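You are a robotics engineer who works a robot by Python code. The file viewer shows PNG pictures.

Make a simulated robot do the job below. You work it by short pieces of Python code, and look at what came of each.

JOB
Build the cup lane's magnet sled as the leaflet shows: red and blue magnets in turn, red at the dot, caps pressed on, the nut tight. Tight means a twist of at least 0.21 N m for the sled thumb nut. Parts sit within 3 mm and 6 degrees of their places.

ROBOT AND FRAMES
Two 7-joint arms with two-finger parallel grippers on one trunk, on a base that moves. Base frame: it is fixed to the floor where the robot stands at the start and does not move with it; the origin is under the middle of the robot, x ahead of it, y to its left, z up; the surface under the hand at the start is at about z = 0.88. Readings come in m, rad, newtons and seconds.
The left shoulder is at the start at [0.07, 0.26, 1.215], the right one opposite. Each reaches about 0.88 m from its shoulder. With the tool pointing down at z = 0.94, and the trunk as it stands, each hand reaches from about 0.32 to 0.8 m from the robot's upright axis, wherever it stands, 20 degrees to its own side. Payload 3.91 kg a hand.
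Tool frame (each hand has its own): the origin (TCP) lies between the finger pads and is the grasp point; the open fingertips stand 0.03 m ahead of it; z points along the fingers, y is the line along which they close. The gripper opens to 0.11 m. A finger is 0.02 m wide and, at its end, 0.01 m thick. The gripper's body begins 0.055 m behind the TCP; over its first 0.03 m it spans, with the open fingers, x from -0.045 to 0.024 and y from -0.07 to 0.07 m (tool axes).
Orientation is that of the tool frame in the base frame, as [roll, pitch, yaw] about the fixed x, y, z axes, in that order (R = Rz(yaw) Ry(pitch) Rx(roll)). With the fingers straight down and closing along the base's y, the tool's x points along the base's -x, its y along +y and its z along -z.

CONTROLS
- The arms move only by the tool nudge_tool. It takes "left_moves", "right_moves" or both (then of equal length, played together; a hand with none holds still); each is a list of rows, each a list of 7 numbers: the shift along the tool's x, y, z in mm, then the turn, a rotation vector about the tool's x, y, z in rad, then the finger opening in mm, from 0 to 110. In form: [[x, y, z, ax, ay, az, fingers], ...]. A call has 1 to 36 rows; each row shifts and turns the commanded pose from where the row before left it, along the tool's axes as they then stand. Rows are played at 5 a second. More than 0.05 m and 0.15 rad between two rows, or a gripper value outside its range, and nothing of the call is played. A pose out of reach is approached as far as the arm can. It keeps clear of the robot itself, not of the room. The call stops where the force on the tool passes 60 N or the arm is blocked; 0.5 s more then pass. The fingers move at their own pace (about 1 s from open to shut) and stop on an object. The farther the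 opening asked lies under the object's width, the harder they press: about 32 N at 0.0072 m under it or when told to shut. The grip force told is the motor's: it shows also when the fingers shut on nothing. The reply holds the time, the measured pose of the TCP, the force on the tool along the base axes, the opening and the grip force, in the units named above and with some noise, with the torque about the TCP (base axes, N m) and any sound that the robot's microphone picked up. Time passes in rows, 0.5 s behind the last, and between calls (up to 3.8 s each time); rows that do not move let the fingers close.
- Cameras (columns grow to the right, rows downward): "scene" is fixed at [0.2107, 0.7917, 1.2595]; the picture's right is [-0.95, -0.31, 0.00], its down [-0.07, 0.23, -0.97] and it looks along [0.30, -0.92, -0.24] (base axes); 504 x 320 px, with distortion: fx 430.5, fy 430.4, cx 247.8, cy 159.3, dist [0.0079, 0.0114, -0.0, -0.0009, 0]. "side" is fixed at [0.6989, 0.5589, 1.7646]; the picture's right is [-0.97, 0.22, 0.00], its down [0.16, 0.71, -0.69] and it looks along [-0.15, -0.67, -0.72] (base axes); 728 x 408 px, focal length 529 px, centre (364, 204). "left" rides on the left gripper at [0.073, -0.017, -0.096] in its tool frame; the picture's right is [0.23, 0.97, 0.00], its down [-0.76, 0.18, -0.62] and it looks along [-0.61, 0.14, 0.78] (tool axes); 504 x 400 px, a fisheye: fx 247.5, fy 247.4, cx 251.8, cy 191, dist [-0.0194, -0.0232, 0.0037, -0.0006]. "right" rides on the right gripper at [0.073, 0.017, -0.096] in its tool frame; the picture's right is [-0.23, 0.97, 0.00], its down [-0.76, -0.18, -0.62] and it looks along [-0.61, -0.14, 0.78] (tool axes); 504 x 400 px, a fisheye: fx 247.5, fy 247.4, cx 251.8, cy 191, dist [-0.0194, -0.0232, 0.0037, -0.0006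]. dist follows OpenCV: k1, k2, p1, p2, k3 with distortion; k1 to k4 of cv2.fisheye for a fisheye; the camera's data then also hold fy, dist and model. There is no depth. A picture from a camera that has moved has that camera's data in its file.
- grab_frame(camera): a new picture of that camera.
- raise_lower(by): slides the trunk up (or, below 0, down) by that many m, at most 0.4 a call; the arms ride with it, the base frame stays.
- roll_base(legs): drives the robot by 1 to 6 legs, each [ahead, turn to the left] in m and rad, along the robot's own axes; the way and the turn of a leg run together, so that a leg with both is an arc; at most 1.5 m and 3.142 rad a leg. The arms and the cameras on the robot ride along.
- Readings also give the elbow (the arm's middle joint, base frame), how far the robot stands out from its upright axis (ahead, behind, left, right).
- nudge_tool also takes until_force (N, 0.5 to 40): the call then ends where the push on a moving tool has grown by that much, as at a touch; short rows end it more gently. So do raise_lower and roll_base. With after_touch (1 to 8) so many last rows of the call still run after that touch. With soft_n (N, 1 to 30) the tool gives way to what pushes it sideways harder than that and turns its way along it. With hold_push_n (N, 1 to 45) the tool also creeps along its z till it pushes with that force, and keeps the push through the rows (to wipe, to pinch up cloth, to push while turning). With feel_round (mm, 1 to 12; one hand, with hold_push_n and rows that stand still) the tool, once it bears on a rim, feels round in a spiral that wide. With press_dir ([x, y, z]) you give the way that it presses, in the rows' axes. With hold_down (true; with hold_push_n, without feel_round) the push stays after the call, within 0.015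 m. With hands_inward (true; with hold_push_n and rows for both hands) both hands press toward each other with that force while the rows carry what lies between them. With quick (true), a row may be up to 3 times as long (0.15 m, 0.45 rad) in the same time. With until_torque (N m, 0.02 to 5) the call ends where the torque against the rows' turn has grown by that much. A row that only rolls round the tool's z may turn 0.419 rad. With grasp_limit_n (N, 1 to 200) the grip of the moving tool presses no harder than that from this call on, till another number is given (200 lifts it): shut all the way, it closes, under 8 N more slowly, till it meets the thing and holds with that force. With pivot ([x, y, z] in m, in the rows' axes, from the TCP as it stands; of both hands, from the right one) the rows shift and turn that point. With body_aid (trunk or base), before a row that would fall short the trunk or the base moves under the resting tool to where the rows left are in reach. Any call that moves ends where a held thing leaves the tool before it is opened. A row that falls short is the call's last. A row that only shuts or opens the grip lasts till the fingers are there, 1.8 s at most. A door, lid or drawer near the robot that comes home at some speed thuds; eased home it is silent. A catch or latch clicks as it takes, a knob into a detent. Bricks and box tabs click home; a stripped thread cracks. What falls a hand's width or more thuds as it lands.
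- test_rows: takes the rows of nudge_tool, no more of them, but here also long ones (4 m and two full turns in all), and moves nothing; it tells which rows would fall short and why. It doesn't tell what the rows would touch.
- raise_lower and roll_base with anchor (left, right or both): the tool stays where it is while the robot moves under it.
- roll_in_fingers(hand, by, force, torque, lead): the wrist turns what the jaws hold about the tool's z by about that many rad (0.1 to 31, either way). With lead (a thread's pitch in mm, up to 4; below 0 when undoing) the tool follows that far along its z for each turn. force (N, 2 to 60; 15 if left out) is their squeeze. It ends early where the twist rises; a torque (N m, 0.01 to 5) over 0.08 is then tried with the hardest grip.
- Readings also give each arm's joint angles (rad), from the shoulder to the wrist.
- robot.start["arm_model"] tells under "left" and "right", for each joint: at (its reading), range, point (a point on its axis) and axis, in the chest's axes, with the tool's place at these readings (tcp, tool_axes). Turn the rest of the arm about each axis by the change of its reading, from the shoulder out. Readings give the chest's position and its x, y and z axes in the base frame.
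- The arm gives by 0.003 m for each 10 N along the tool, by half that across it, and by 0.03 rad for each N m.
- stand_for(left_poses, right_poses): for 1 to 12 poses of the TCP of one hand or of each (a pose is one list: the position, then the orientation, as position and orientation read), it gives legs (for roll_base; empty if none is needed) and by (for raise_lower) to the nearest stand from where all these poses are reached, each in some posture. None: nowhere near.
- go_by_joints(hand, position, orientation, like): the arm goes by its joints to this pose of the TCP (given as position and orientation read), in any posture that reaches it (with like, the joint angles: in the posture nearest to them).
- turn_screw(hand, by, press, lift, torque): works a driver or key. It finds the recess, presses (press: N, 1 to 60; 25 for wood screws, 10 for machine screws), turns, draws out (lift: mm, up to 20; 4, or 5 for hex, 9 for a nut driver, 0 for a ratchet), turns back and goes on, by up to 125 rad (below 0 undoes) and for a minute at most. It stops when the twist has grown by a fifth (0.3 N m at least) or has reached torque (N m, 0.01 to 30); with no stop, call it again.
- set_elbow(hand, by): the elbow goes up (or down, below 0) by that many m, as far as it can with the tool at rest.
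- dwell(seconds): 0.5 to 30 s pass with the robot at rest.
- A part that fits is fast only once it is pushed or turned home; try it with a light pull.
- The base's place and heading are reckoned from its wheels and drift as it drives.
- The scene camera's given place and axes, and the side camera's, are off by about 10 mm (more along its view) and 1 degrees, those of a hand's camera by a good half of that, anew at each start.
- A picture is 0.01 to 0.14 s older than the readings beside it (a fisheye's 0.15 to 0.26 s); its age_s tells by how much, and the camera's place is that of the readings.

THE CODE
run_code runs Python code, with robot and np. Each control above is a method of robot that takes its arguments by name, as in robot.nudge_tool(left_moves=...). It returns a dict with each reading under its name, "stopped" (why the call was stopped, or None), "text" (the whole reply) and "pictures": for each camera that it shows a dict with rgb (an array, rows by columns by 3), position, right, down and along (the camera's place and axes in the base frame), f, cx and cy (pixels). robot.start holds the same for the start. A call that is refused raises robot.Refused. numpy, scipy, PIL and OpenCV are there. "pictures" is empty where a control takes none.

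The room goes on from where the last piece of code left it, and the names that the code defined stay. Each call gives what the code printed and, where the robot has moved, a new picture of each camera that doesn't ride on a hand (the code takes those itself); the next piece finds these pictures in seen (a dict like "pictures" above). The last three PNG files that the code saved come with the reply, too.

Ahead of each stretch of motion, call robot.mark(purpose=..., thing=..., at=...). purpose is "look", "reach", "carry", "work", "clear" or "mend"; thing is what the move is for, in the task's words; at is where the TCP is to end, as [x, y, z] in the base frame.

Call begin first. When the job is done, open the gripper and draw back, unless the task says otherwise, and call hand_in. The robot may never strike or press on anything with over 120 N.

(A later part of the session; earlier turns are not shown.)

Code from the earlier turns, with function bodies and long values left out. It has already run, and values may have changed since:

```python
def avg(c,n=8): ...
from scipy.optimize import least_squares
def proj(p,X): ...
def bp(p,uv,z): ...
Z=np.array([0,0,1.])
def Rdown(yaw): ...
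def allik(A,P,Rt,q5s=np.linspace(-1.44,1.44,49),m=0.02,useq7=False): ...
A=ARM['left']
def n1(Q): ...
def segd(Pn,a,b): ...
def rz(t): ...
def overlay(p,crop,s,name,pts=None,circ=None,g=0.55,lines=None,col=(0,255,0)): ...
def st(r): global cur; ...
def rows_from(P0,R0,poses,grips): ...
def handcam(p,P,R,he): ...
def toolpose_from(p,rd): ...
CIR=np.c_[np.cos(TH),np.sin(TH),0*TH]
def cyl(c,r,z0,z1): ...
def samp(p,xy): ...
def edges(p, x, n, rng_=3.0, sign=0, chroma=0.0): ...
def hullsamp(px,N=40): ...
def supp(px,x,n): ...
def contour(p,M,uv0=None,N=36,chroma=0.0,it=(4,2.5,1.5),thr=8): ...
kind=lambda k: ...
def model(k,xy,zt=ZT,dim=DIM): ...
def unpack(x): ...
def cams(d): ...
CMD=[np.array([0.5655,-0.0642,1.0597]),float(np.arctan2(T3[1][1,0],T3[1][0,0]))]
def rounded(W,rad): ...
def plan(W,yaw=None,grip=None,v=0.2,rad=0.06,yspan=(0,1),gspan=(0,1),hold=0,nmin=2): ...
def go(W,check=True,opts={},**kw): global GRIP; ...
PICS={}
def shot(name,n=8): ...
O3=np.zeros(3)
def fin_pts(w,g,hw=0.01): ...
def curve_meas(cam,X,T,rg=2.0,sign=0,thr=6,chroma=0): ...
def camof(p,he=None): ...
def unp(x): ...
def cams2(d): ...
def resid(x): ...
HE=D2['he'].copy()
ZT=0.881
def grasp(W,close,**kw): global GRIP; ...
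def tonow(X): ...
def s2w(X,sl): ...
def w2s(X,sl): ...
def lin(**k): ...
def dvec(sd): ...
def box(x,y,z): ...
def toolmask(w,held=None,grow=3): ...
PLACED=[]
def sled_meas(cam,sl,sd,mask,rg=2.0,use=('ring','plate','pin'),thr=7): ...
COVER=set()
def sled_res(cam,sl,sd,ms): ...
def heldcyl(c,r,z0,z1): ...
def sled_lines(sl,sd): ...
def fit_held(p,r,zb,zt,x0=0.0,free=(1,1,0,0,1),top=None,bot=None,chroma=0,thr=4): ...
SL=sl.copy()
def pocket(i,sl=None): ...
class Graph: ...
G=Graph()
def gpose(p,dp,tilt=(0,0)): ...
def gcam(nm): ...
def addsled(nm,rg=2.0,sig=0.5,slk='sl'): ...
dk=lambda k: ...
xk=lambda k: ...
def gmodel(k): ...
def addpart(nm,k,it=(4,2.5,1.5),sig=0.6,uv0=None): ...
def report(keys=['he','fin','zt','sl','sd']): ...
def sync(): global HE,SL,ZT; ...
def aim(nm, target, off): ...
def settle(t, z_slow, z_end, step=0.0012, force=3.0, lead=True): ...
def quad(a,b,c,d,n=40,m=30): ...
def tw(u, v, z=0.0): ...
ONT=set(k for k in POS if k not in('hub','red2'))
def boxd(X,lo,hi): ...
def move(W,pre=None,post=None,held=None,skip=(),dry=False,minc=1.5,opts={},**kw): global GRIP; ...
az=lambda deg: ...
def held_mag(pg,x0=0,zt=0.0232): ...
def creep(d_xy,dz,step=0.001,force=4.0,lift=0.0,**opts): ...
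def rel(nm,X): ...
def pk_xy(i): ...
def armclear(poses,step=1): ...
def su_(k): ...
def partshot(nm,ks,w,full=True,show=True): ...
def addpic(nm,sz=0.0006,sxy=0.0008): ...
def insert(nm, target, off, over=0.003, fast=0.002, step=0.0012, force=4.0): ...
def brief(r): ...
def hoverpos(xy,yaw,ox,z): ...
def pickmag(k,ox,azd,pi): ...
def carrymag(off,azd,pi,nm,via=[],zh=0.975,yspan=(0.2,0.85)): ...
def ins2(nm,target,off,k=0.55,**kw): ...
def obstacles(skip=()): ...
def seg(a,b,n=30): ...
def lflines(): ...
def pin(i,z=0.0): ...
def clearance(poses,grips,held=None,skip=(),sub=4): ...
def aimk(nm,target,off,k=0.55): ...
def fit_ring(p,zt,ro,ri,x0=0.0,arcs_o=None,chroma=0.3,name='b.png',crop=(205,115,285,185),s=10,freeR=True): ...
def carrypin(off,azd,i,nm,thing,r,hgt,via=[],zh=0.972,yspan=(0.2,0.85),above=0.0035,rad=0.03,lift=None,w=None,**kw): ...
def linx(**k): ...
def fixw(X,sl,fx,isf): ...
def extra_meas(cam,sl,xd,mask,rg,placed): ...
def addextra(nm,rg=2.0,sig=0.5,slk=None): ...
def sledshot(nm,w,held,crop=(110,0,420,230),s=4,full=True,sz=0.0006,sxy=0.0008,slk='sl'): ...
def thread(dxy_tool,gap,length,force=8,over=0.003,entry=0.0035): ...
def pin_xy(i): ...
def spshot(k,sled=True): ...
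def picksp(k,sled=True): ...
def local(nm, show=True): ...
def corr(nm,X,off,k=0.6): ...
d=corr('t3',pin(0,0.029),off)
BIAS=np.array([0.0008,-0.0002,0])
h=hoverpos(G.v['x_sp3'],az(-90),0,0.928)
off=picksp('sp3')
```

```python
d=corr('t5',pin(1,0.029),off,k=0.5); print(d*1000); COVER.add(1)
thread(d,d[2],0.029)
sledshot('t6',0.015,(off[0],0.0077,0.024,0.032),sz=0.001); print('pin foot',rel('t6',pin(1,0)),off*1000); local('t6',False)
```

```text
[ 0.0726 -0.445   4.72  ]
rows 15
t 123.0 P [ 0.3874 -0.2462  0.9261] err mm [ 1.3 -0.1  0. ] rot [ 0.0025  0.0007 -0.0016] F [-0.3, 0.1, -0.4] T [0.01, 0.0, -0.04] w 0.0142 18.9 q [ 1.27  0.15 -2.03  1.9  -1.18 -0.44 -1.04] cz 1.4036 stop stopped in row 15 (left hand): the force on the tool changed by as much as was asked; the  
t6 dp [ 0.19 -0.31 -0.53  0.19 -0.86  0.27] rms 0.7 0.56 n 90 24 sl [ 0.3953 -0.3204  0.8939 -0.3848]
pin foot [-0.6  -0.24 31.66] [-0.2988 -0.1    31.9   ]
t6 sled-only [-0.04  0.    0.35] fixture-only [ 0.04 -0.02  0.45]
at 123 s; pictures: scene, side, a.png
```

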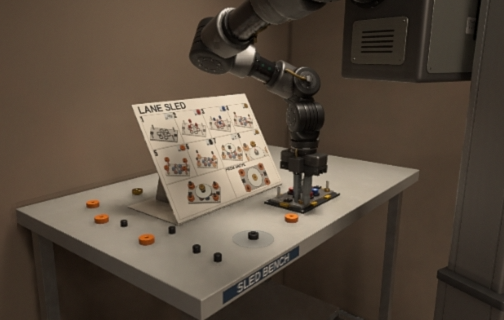

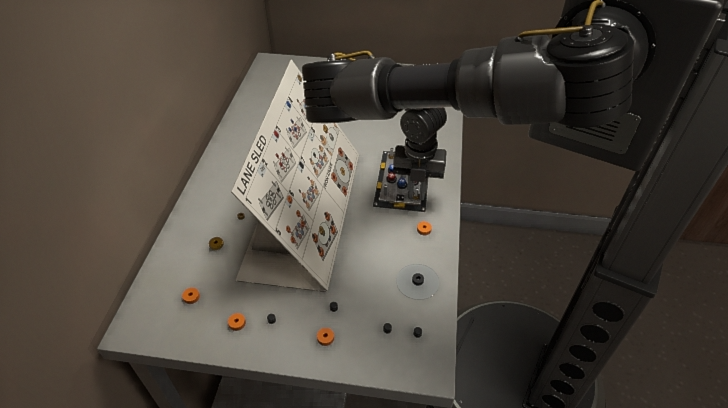

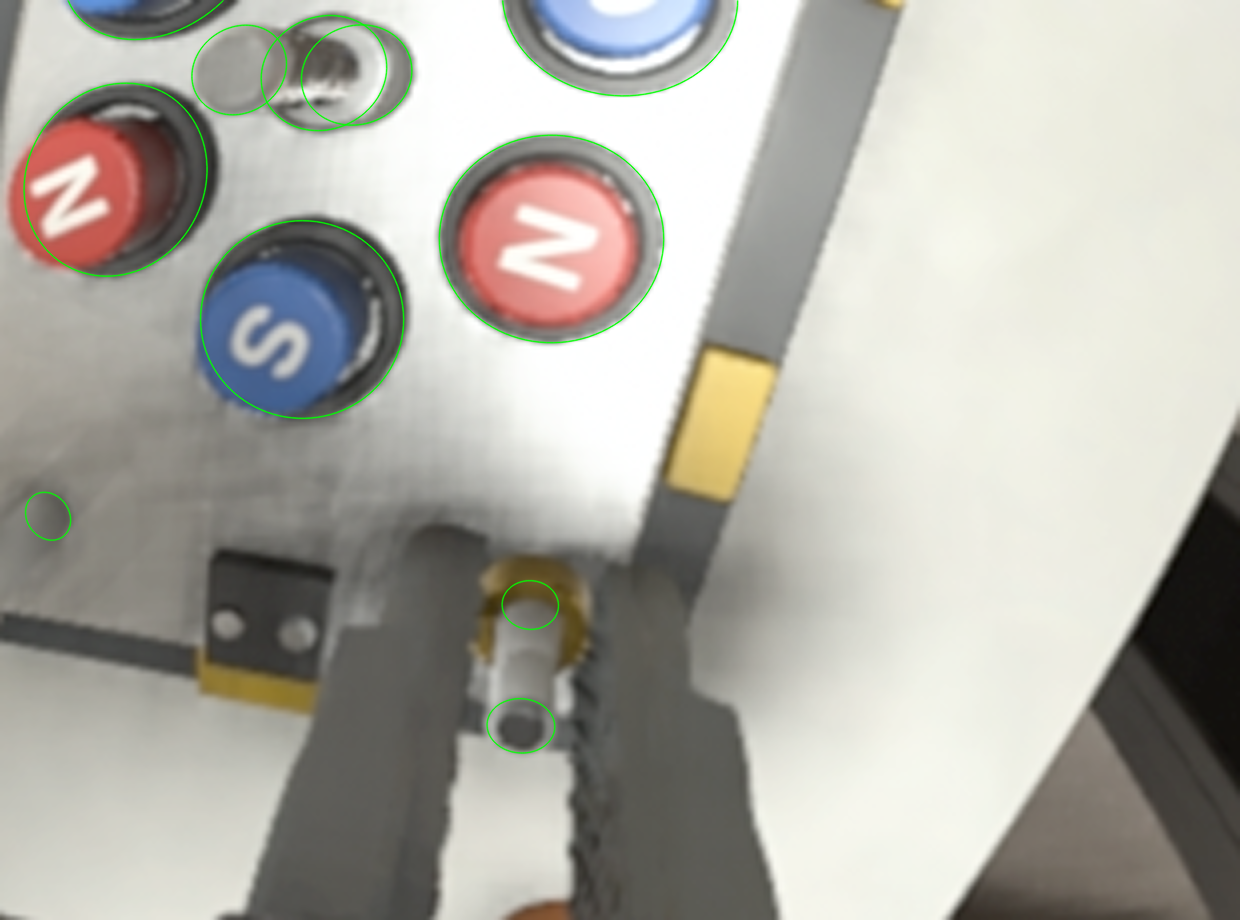

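```python
PLACED.append((*pin_xy(1),0.0077,0,0.0072)); CMD[0][2]-=0.0004
hdg=cur['robot x, y, heading'][2]; FW=np.array([np.cos(hdg),np.sin(hdg),0])
print(w2s(np.r_[cur['robot x, y, heading'][:2],0],SL), su_('sp4'), su_('nut'))
def armclear2(P_,R_,shift=O3):
    O=obstacles()['leaflet']; ch=np.array(cur['chest position'])+shift; Rc=np.array(cur['chest axes']).T; out=[]
    for q in n1(allik(A,Rc.T@(P_-ch),Rc.T@R_,q5s=np.arange(-1.44,-0.3,0.12))):
        pts=A.fk(q,True)[2]@Rc.T+ch
        out.append((round(float(q[2]),2),int(1000*(segd(O,pts[5],pts[4])-0.052)),int(1000*(segd(O,pts[4],pts[3])-0.052))))
    return out
for dd in [0.10,0.12,0.14]:
    print('drive',dd)
    for k in ['sp4','nut']: print(' ',k,armclear2(np.r_[G.v['x_'+k],0.911],Rdown(az(0)),dd*FW))
    s4=su_('sp4'); s5=su_('ro4'); s6=su_('ro3')
    base=[(tw(0.33,0.46,1.0)-dd*FW,0)]
    def tv(seq):
        poses=[(CMD[0]+Z*0.05,Rdown(CMD[1])),(tw(0.05,0.36,0.99),Rdown(az(-45))),(tw(0.22,0.49,1.0),Rdown(az(0)))]+[(tw(*w[:3])-dd*FW,Rdown(az(w[3]))) for w in seq]
        return robot.test_rows(left_moves=rows_from(CMD[0],Rdown(CMD[1]),poses,[30]*len(poses)))['text'][:150]
    back=[(0.36,0.45,1.0,0),(0.12,0.45,0.98,0),(0.05,0.36,0.97,0)]
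    print('  sp4',tv([(0.36,0.4,1.0,0),(*s4,1.0,0),(*s4,0.911,0),(*s4,1.0,0)]+back+[(0.036,0.066,0.97,0),(0.036,0.066,0.925,0),(0.036,0.066,0.98,0),(0.036,-0.066,0.98,0),(0.036,-0.066,0.925,0),(0,0,1.0,0),(0,0,0.95,0)]))
    print('  ro',tv([(*s5,0.95,0),(*s5,0.911,0),(*s6,0.95,0),(*s6,0.911,0)]))
```

```text
[-0.3902  0.1135 -0.8939] [0.3496 0.1731] [0.3771 0.2601]
drive 0.1
  sp4 [(-0.9, 42, -9), (-1.28, 41, 11), (-1.58, 38, 24), (-1.83, 34, 30), (-2.04, 31, 31), (-2.22, 27, 29), (-2.39, 24, 26), (-2.53, 21, 22)]
  nut [(-0.6, 67, -15), (-1.13, 66, 14), (-1.48, 64, 30), (-1.76, 61, 39), (-2.0, 57, 43), (-2.19, 53, 44), (-2.37, 49, 43), (-2.52, 45, 41)]
  sp4 every row is in reach
  ro every row is in reach
drive 0.12
  sp4 [(-1.01, 42, -4), (-1.31, 41, 15), (-1.58, 39, 28), (-1.82, 36, 35), (-2.03, 33, 36), (-2.21, 30, 34), (-2.38, 27, 31), (-2.53, 24, 27)]
  nut [(-0.8, 67, -5), (-1.17, 66, 16), (-1.48, 65, 32), (-1.75, 62, 43), (-1.98, 59, 48), (-2.18, 56, 50), (-2.36, 53, 49), (-2.52, 50, 48)]
  sp4 every row is in reach
  ro every row is in reach
drive 0.14
  sp4 [(-1.06, 42, -1), (-1.34, 41, 18), (-1.59, 40, 32), (-1.82, 37, 39), (-2.02, 35, 41), (-2.21, 32, 39), (-2.38, 30, 35), (-2.53, 28, 32)]
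  nut [(-0.87, 68, 0), (-1.18, 67, 19), (-1.47, 65, 35), (-1.73, 63, 47), (-1.97, 61, 53), (-2.17, 58, 55), (-2.36, 56, 55), (-2.52, 53, 53)]
  sp4 every row is in reach
  ro every row is in reach
at 123 s; pictures: scene, side
```

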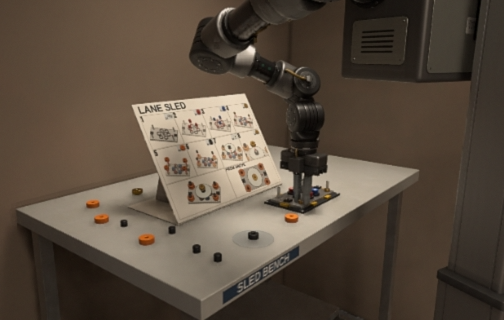

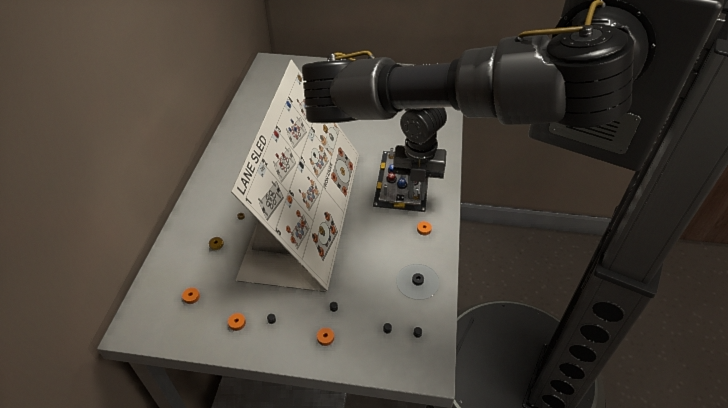

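```python
robot.mark(purpose='reach',thing='brass spacer',at=[*G.v['x_sp4'].round(4).tolist(),0.911])
W=[np.r_[CMD[0][:2],0.97],tw(0.04,0.38,0.985),tw(0.24,0.485,1.0)]
kw=dict(yaw=az(0),rad=0.05,yspan=(0.08,0.95))
print(armclear(plan(W,**kw)[2],2))
move(W,pre=25,minc=1,**kw)
b0=np.array(cur['robot x, y, heading'])
r=st(robot.roll_base(legs=[[0.10,0.0]])); b1=np.array(r['robot x, y, heading']); print(b0,b1,r['stopped'])
def ride(b0,b1):
    Rr=rz(b1[2]-b0[2]); CMD[0]=Rr@(CMD[0]-np.r_[b0[:2],0])+np.r_[b1[:2],0]; CMD[1]+=b1[2]-b0[2]
ride(b0,b1); brief(r); print(w2s(CMD[0],SL))
```

```text
[(136, 198), (142, 211), (141, 198), (173, 184), (170, 170), (148, 148), (110, 110), (89, 89), (94, 94)]
rows 19 clear {'leaflet/cam': 33.6, 'pins/tip': 6.8, 'placed/tip': 4.5} 
t 127.5 P [0.8001 0.0388 0.9993] err mm [ 0.2 -0.2 -0.7] rot [-0.0009 -0.0007 -0.0012] F [-0.2, 0.2, -0.3] T [0.03, -0.03, 0.0] w 0.0252 0.0 q [ 1.5   1.15 -2.    1.41 -1.07  0.04 -0.92] cz 1.4036 stop  
[ 0.0763 -0.0688 -0.75  ] [ 0.1476 -0.1362 -0.75  ] None
t 129.3 P [ 0.8703 -0.0277  0.9992] err mm [-0.9  0.7 -0.8] rot [ 0.0003 -0.0034 -0.0012] F [0.4, 0.0, -0.3] T [-0.01, 0.01, 0.02] w 0.0252 0.1 q [ 1.5   1.15 -2.    1.41 -1.07  0.04 -0.92] cz 1.4036 stop  
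[0.3314 0.4493 0.1061]
at 129 s; pictures: scene, side
```

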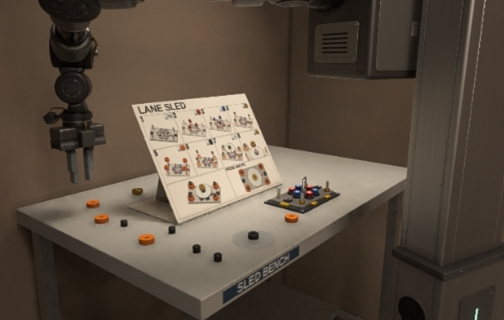

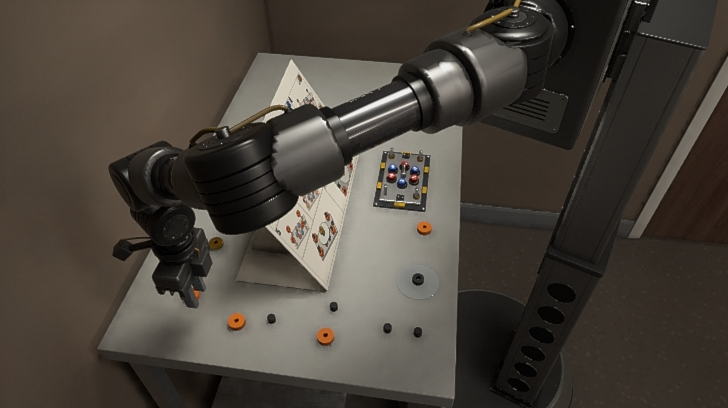

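```python
p=avg('left',6); c=handcam(p,CMD[0],Rdown(CMD[1]),HE)
overlay(c,(0,0,504,280),2.5,'a.png',lines=lflines()+[L for k in list(ONT) for L in np.split(gmodel(k),2)],g=0.7)
s4=su_('sp4'); h=hoverpos(G.v['x_sp4'],az(0),0,0.945)
W=[tw(0.372,0.39,1.0),tw(0.36,s4[1]+0.01,0.995),h]
kw=dict(rad=0.05,v=0.16,hold=1)
print(armclear(plan(W,**kw)[2])); move(W,dry=True,**kw)
```

```text
[(77, 77), (73, 73), (68, 68), (64, 64), (62, 62), (60, 60), (58, 58), (56, 56), (53, 53), (46, 46), (36, 36), (30, 33), (28, 32), (28, 32)]
rows 14 clear {}
at 129 s; pictures: scene, side, a.png
```

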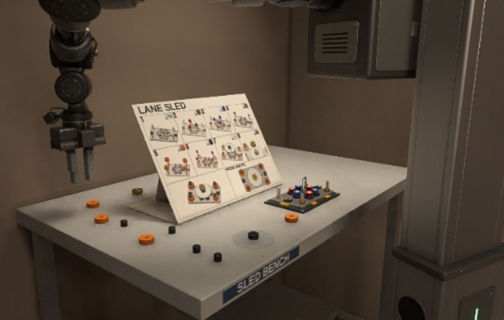

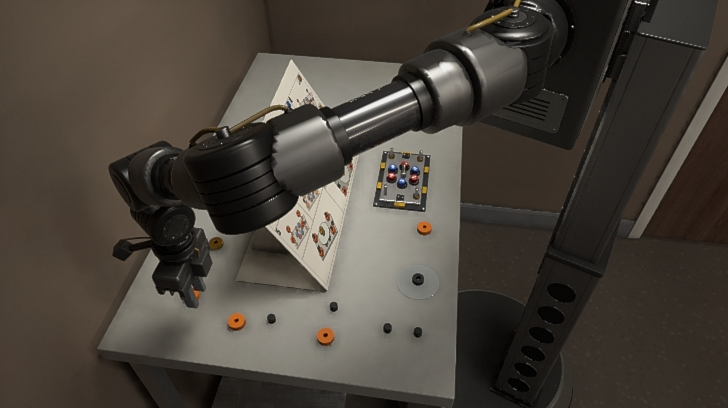

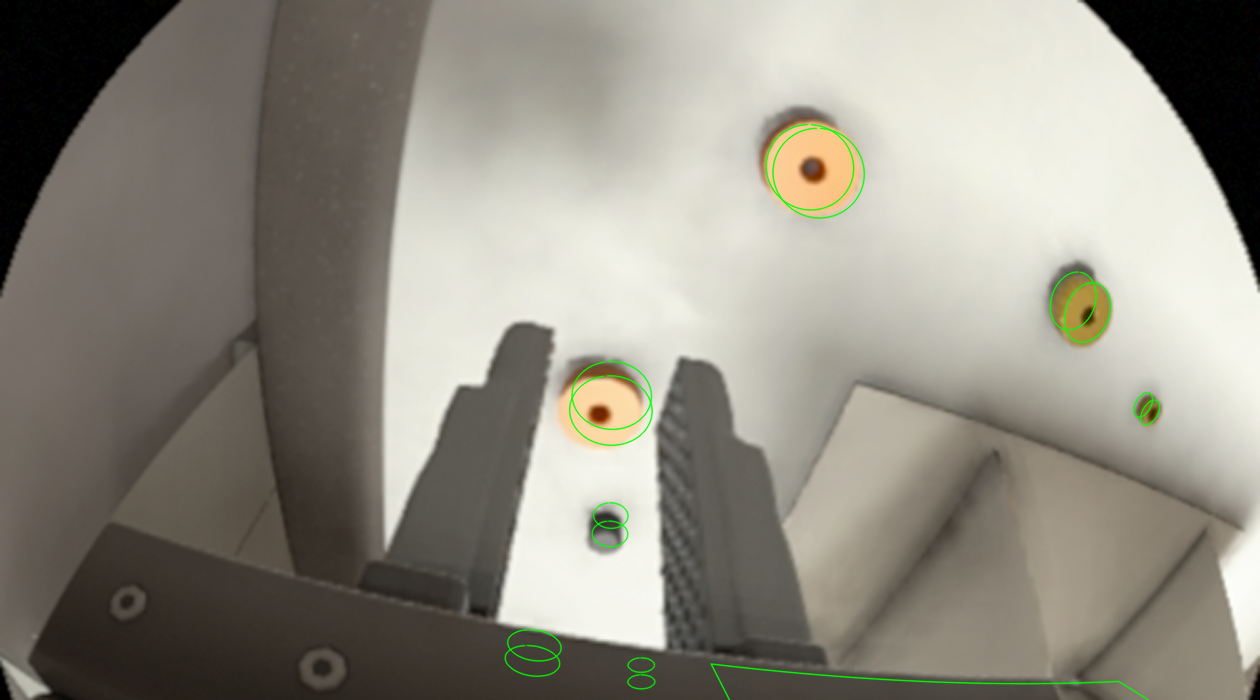

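```python
move(W,**kw)
nm='sp4h'; p=shot(nm); p['mask']=toolmask(0.025); addpic(nm,0.001,0.003); G.var('x_sp4',G.v['x_sp4'],0.01)
addpart(nm,'sp4',it=(10,5,2,1.5)); G.solve(3,free=['x_sp4']); print(G.rms('part_sp4h_sp4'),rel(nm,np.r_[G.v['x_sp4'],ZT]),G.v['p_'+nm])
overlay(gcam(nm),(0,0,504,280),2.5,'a.png',lines=lflines()+[L for k in list(ONT) for L in np.split(gmodel(k),2)],g=0.6)
overlay(gcam(nm),(200,90,300,170),8,'b.png',lines=np.split(gmodel('sp4'),2),g=0.6)
q=np.array(cur['left_joint angles']); pts=A.fk(q,True)[2]@np.array(cur['chest axes'])+cur['chest position']; O=obstacles()['leaflet']; print(segd(O,pts[5],pts[4]),segd(O,pts[4],pts[3]))
```

```text
rows 14 clear {} 
t 132.4 P [ 0.7817 -0.292   0.9434] err mm [-1.8 -0.9 -1.6] rot [ 0.0003 -0.0034 -0.0012] F [0.1, 0.1, 0.8] T [-0.01, -0.02, 0.0] w 0.0252 0.0 q [ 1.36  0.55 -1.91  1.23 -1.09 -0.03 -0.5 ] cz 1.401 stop  
9.2346111757332 [ 4.45 -2.91 64.72] [-0.0012 -0.0011 -0.0005  0.      0.      0.    ]
0.08142485632254123 0.10535081426163245
at 132 s; pictures: scene, side, a.png, b.png
```

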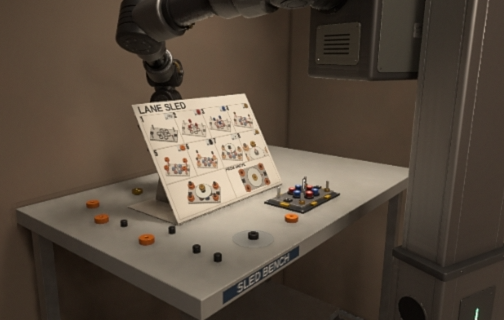

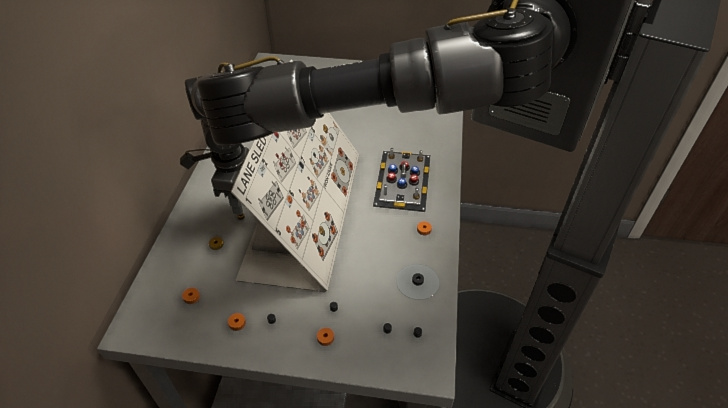

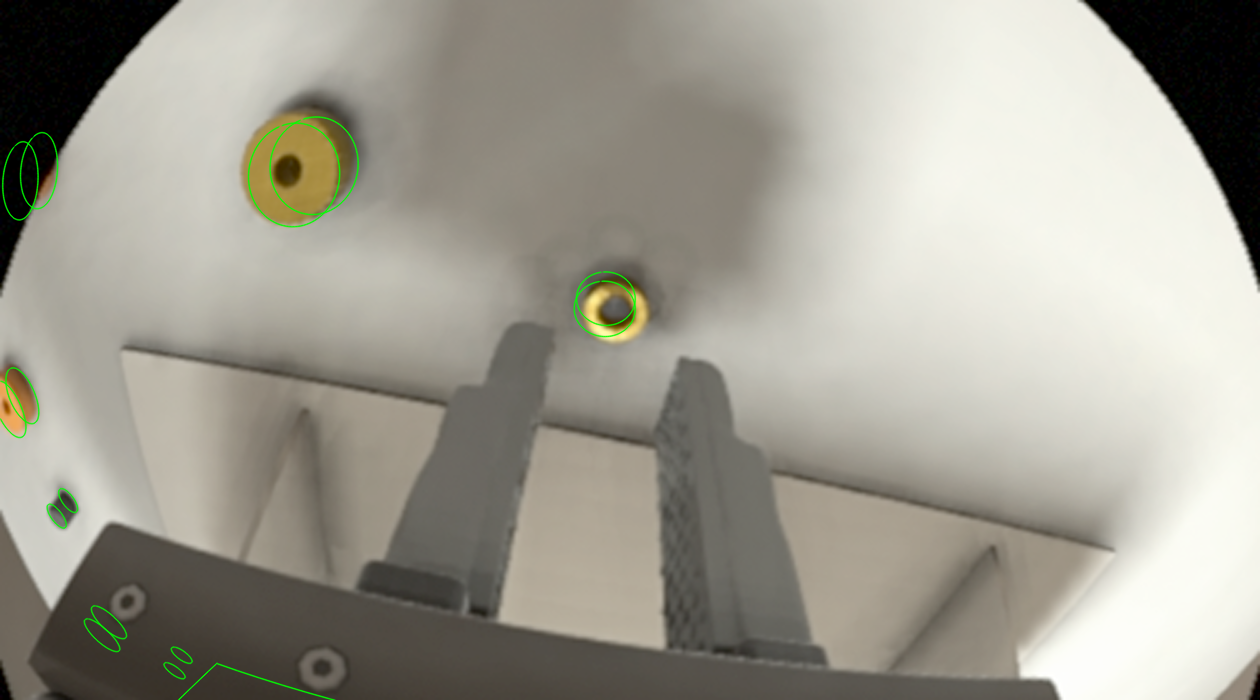

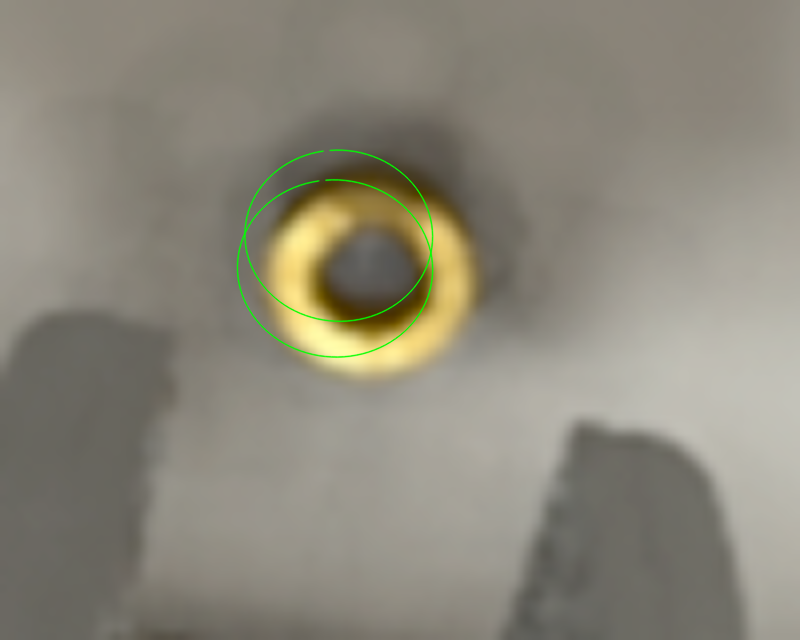

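```python
del G.f['part_sp4h_sp4']
def topfit(nm,uv0,ztop,ro,ri,chroma=0.3,show='b.png',arcs=None,s=8,half=45):
    cam=gcam(nm); c=bp(cam,uv0,ztop)[0]; d=cam['position']-c; a0=np.arctan2(d[1],d[0]); mask=PICS[nm]['mask']
    tho=a0+np.radians(np.arange(0,360,8) if arcs is None else arcs); thi=np.radians(np.arange(0,360,12)) if ri else np.zeros(0)
    th=np.r_[tho,thi]; N=np.c_[np.cos(th),np.sin(th),0*th]; iso=np.r_[np.ones(len(tho)),np.zeros(len(thi))]
    Xf=lambda v:np.array([v[0],v[1],ztop])+(iso*v[2]+(1-iso)*v[3])[:,None]*N
    v0=np.array([c[0],c[1],ro,ri]); v=v0.copy()
    for rg in [3,2,1.3]:
        e,n,ok=curve_meas(cam,Xf(v),np.cross(Z,N),rg,thr=3,chroma=chroma); xi=np.clip(np.round(e).astype(int),0,[503,399]); ok&=~mask[xi[:,1],xi[:,0]]
        s_=least_squares(lambda y:np.r_[(((proj(cam,Xf(y))-e)*n).sum(1)/0.3)[ok],(y-v0)/[0.005,0.005,0.001,0.001]],v,loss='cauchy',x_scale=0.001); v=s_.x
    print('top',nm,v[:2],(v[2:]*1000).round(2),'rms',round(float(np.median(np.abs(s_.fun[:-4])))*0.45,2),ok.sum())
    u0=proj(cam,np.r_[v[:2],ztop])[0].astype(int)
    if show: overlay(cam,(max(0,u0[0]-half),max(0,u0[1]-half),u0[0]+half,u0[1]+half),s,show,lines=[np.array([v[0],v[1],ztop])+r*CIR for r in v[2:] if r>0],g=0.7)
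    return v
v=topfit('sp4h',(245.9,124.2),ZT+0.0072,0.0077,0.0045,show='a.png'); G.var('x_sp4',v[:2],0.001); print(rel('sp4h',np.r_[v[:2],ZT]))
vn=topfit('sp4h',(115,68),ZT+0.0115,0.0145,0.004); G.var('x_nut',vn[:2],0.003)
```

```text
top sp4h [ 0.7863 -0.2938] [7.82 4.89] rms 0.15 75
[ 4.13  0.1  64.72]
top sp4h [ 0.8442 -0.2199] [15.02  4.48] rms 0.24 74
at 132 s; pictures: a.png, b.png
```

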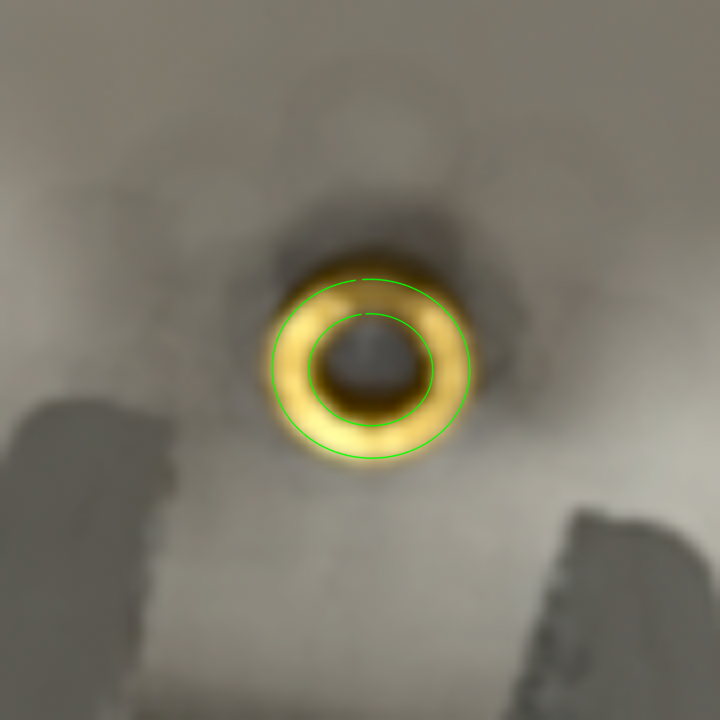

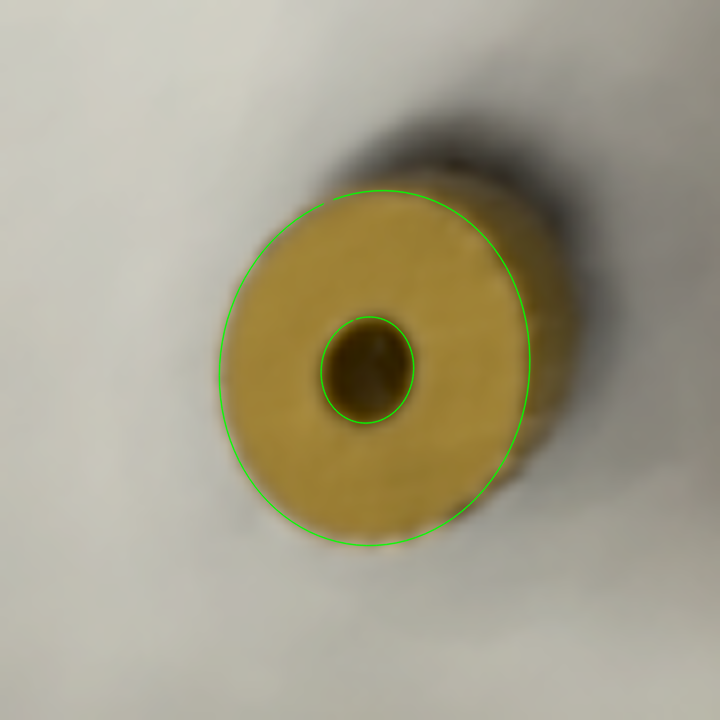

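```python
e=rel('sp4h',np.r_[G.v['x_sp4'],ZT]); assert abs(e[0]-2.5)<3 and abs(e[1])<3, e
t=aim('sp4h',np.r_[G.v['x_sp4'],ZT],np.array([0,0,0.032]))+np.array([-0.0005,-0.0003,0]); print((t-CMD[0])*1000)
move([t],post=9,v=0.05,skip=['sp4']); ONT.discard('sp4')
pg=shot('sp4g'); pg['mask']=toolmask(0.015); addpic('sp4g',0.001,0.001)
vn2=topfit('sp4g',proj(gcam('sp4g'),np.r_[vn[:2],ZT+0.0115])[0],ZT+0.0115,0.0145,0.004,show='a.png'); print((vn2[:2]-vn[:2])*1000)
e=rel('sp4g',np.r_[G.v['x_sp4'],ZT])/1000; print(e*1000)
v=fit_ring(pg,e[2]-0.0072,0.0077,0.0045,freeR=False)
q=np.array(cur['left_joint angles']); pts=A.fk(q,True)[2]@np.array(cur['chest axes'])+cur['chest position']; print(segd(O,pts[5],pts[4]),segd(O,pts[4],pts[3]))
```

```text
[  3.396   -1.9322 -32.7068]
rows 6 clear {'strut/body': 34.9} 
t 134.1 P [ 0.7855 -0.292   0.9117] err mm [-1.4  1.  -0.6] rot [ 0.0011 -0.0015 -0.0012] F [0.1, -0.1, -0.7] T [0.0, 0.01, 0.02] w 0.0147 21.5 q [ 1.3   0.51 -1.93  1.12 -1.03 -0.01 -0.56] cz 1.401 stop  
top sp4g [ 0.8446 -0.2193] [15.11  4.43] rms 0.23 74
[0.3646 0.5891]
[ 0.81  1.01 32.35]
ring [0.87 0.22 7.7  4.9 ] rms 0.27 55
0.08571927555539906 0.08469967559114645
at 134 s; pictures: scene, side, a.png, b.png
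```

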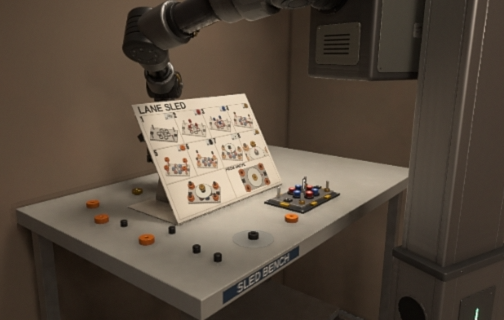

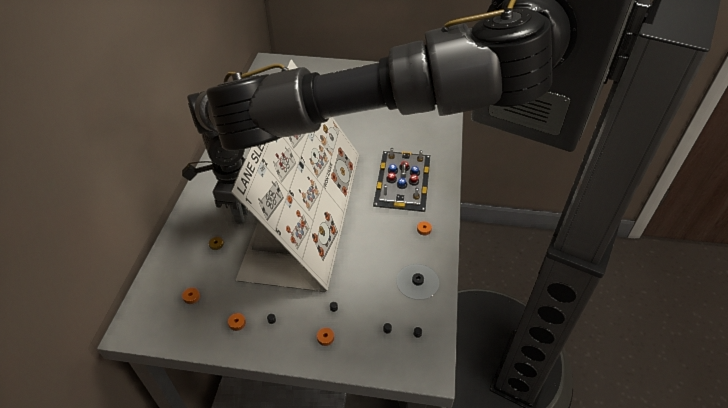

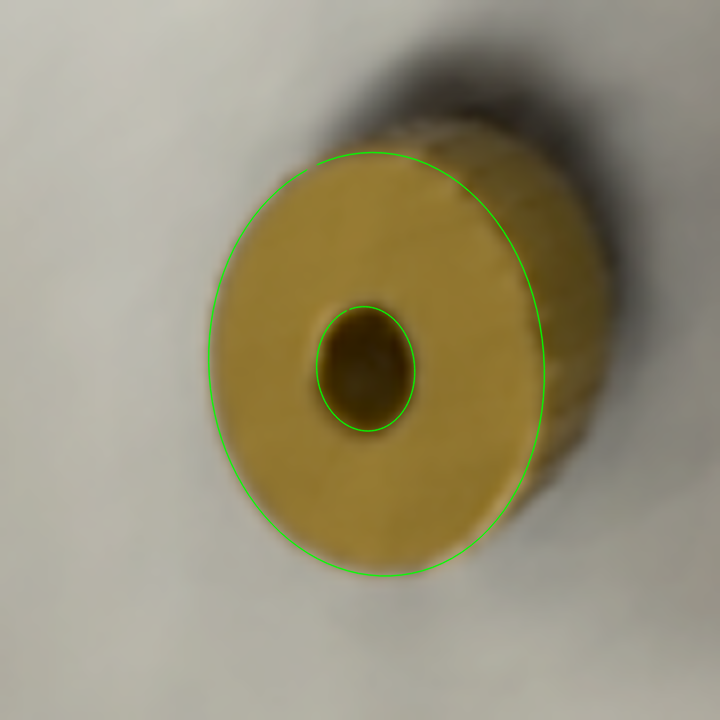

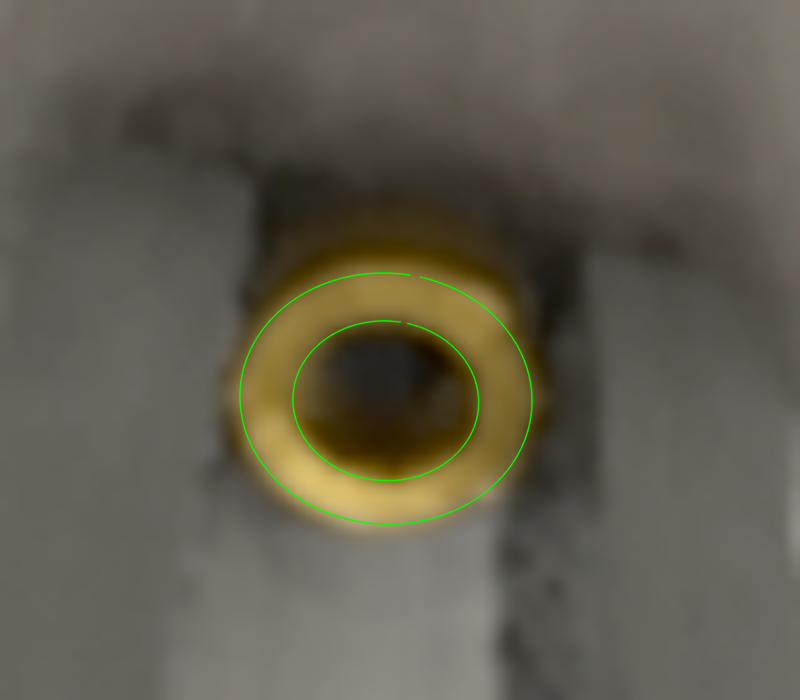

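```python
off=np.array([0.0009,-0.0001,0.0323]); BIAS=np.array([0.0,-0.0002,0])
t=pin(2,0.029)-Rdown(az(0))@off-BIAS
robot.mark(purpose='carry',thing='brass spacer',at=(t-Z*0.029).round(4).tolist())
s4=su_('sp4')
W=[tw(0.362,s4[1]+0.005,0.995),tw(0.37,0.45,0.995),tw(0.085,0.45,0.968),tw(0.045,0.33,0.968),np.r_[t[:2],0.97],t+Z*0.005]
kw=dict(rad=0.055,hold=1)
print(armclear(plan(W,**kw)[2],2)); move(W,held=(off[0],0.0077,0.025,0.0325),minc=2,**kw)
sledshot('t7',0.015,(off[0],0.0077,0.024,0.0325),sxy=0.004,sz=0.001,full=False); print(rel('t7',pin(2,0.029)),PICS['t7']['rd'][0]-CMD[0])
v=fit_ring(PICS['t7'],off[2]-0.0072,0.0077,0.0045,freeR=False)
```

```text
[(25, 35), (42, 42), (54, 54), (57, 57), (74, 74), (67, 67), (59, 59), (95, 95), (132, 132), (128, 129), (122, 124), (79, 129), (80, 152), (80, 153), (76, 151)]
rows 29 clear {'strut/body': 34.7, 'pins/tip': 8.9, 'pins/held': 5.8} 
t 140.1 P [ 0.4503 -0.2707  0.959 ] err mm [-2.2  1.7 -1.2] rot [ 0.0011 -0.0015 -0.0012] F [-0.4, 0.3, 0.4] T [-0.01, -0.01, 0.03] w 0.0146 22.4 q [ 1.34  0.18 -2.07  2.13 -1.23 -0.48  0.72] cz 1.4051 stop  
t7 dp [-0.44  1.67 -0.33  0.06 -0.11  0.69] rms 0.58 0.42 n 80 46 sl [ 0.3953 -0.3204  0.8939 -0.3848]
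[ 1.97  1.49 36.97] [-0.0024  0.0014 -0.0014]
ring [1.16 0.09 7.7  4.73] rms 0.4 49
at 140 s; pictures: scene, side, a.png, b.png
```

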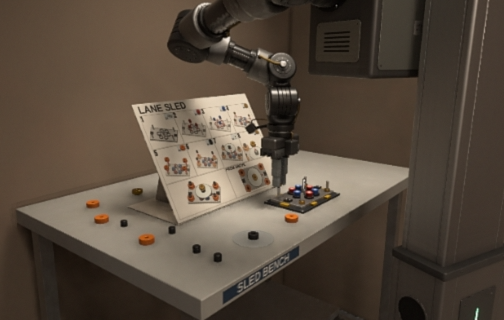

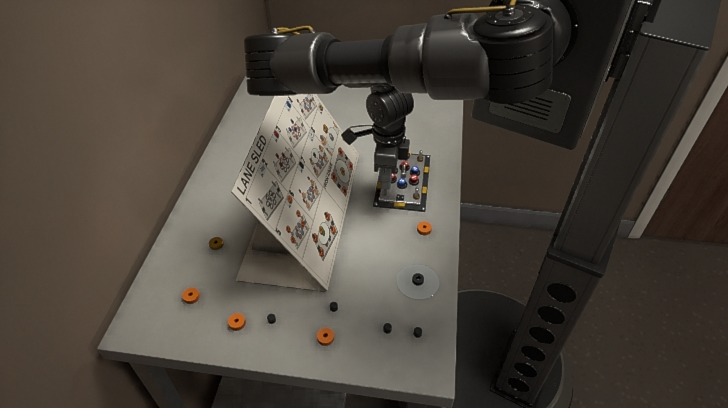

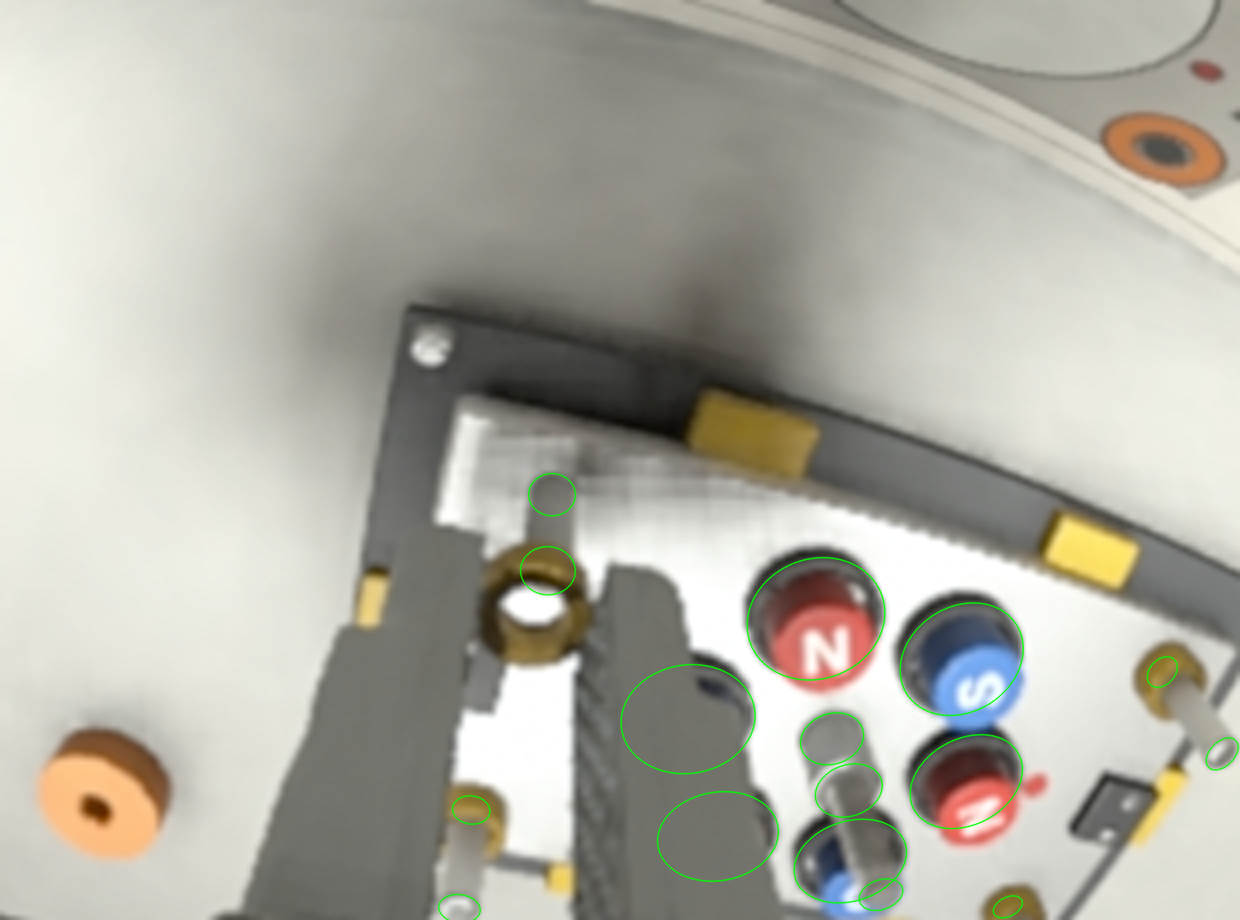

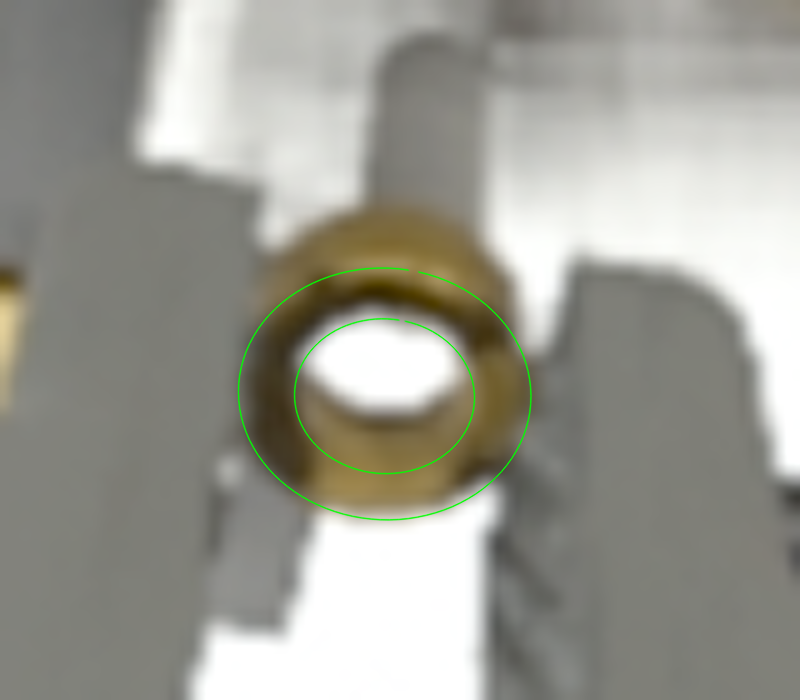

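```python
COVER.add(2); off[0]=0.00105
thread(np.array([0.0003,0.00105]),0.0047,0.029)
sledshot('t8',0.015,(off[0],0.0077,0.024,0.0325),sxy=0.003,sz=0.001,full=False); print('pin foot',rel('t8',pin(2,0)),off*1000,PICS['t8']['rd'][0]-CMD[0])
```

```text
rows 15
t 143.8 P [ 0.4509 -0.2729  0.926 ] err mm [-1.5  0.6  0. ] rot [ 0.0011 -0.0015 -0.0012] F [0.2, 0.1, -0.1] T [-0.01, -0.02, 0.02] w 0.0146 22.9 q [ 1.26  0.18 -2.09  2.03 -1.18 -0.52  0.62] cz 1.405 stop stopped in row 15 (left hand): the force on the tool changed by as much as was asked; the  
t8 dp [-0.7   1.14 -0.17 -0.4  -0.01 -0.13] rms 0.85 0.38 n 51 32 sl [ 0.3953 -0.3204  0.8939 -0.3848]
pin foot [ 1.71 -0.1  31.91] [ 1.05 -0.1  32.3 ] [-0.001   0.0003 -0.0001]
at 144 s; pictures: scene, side, a.png
```

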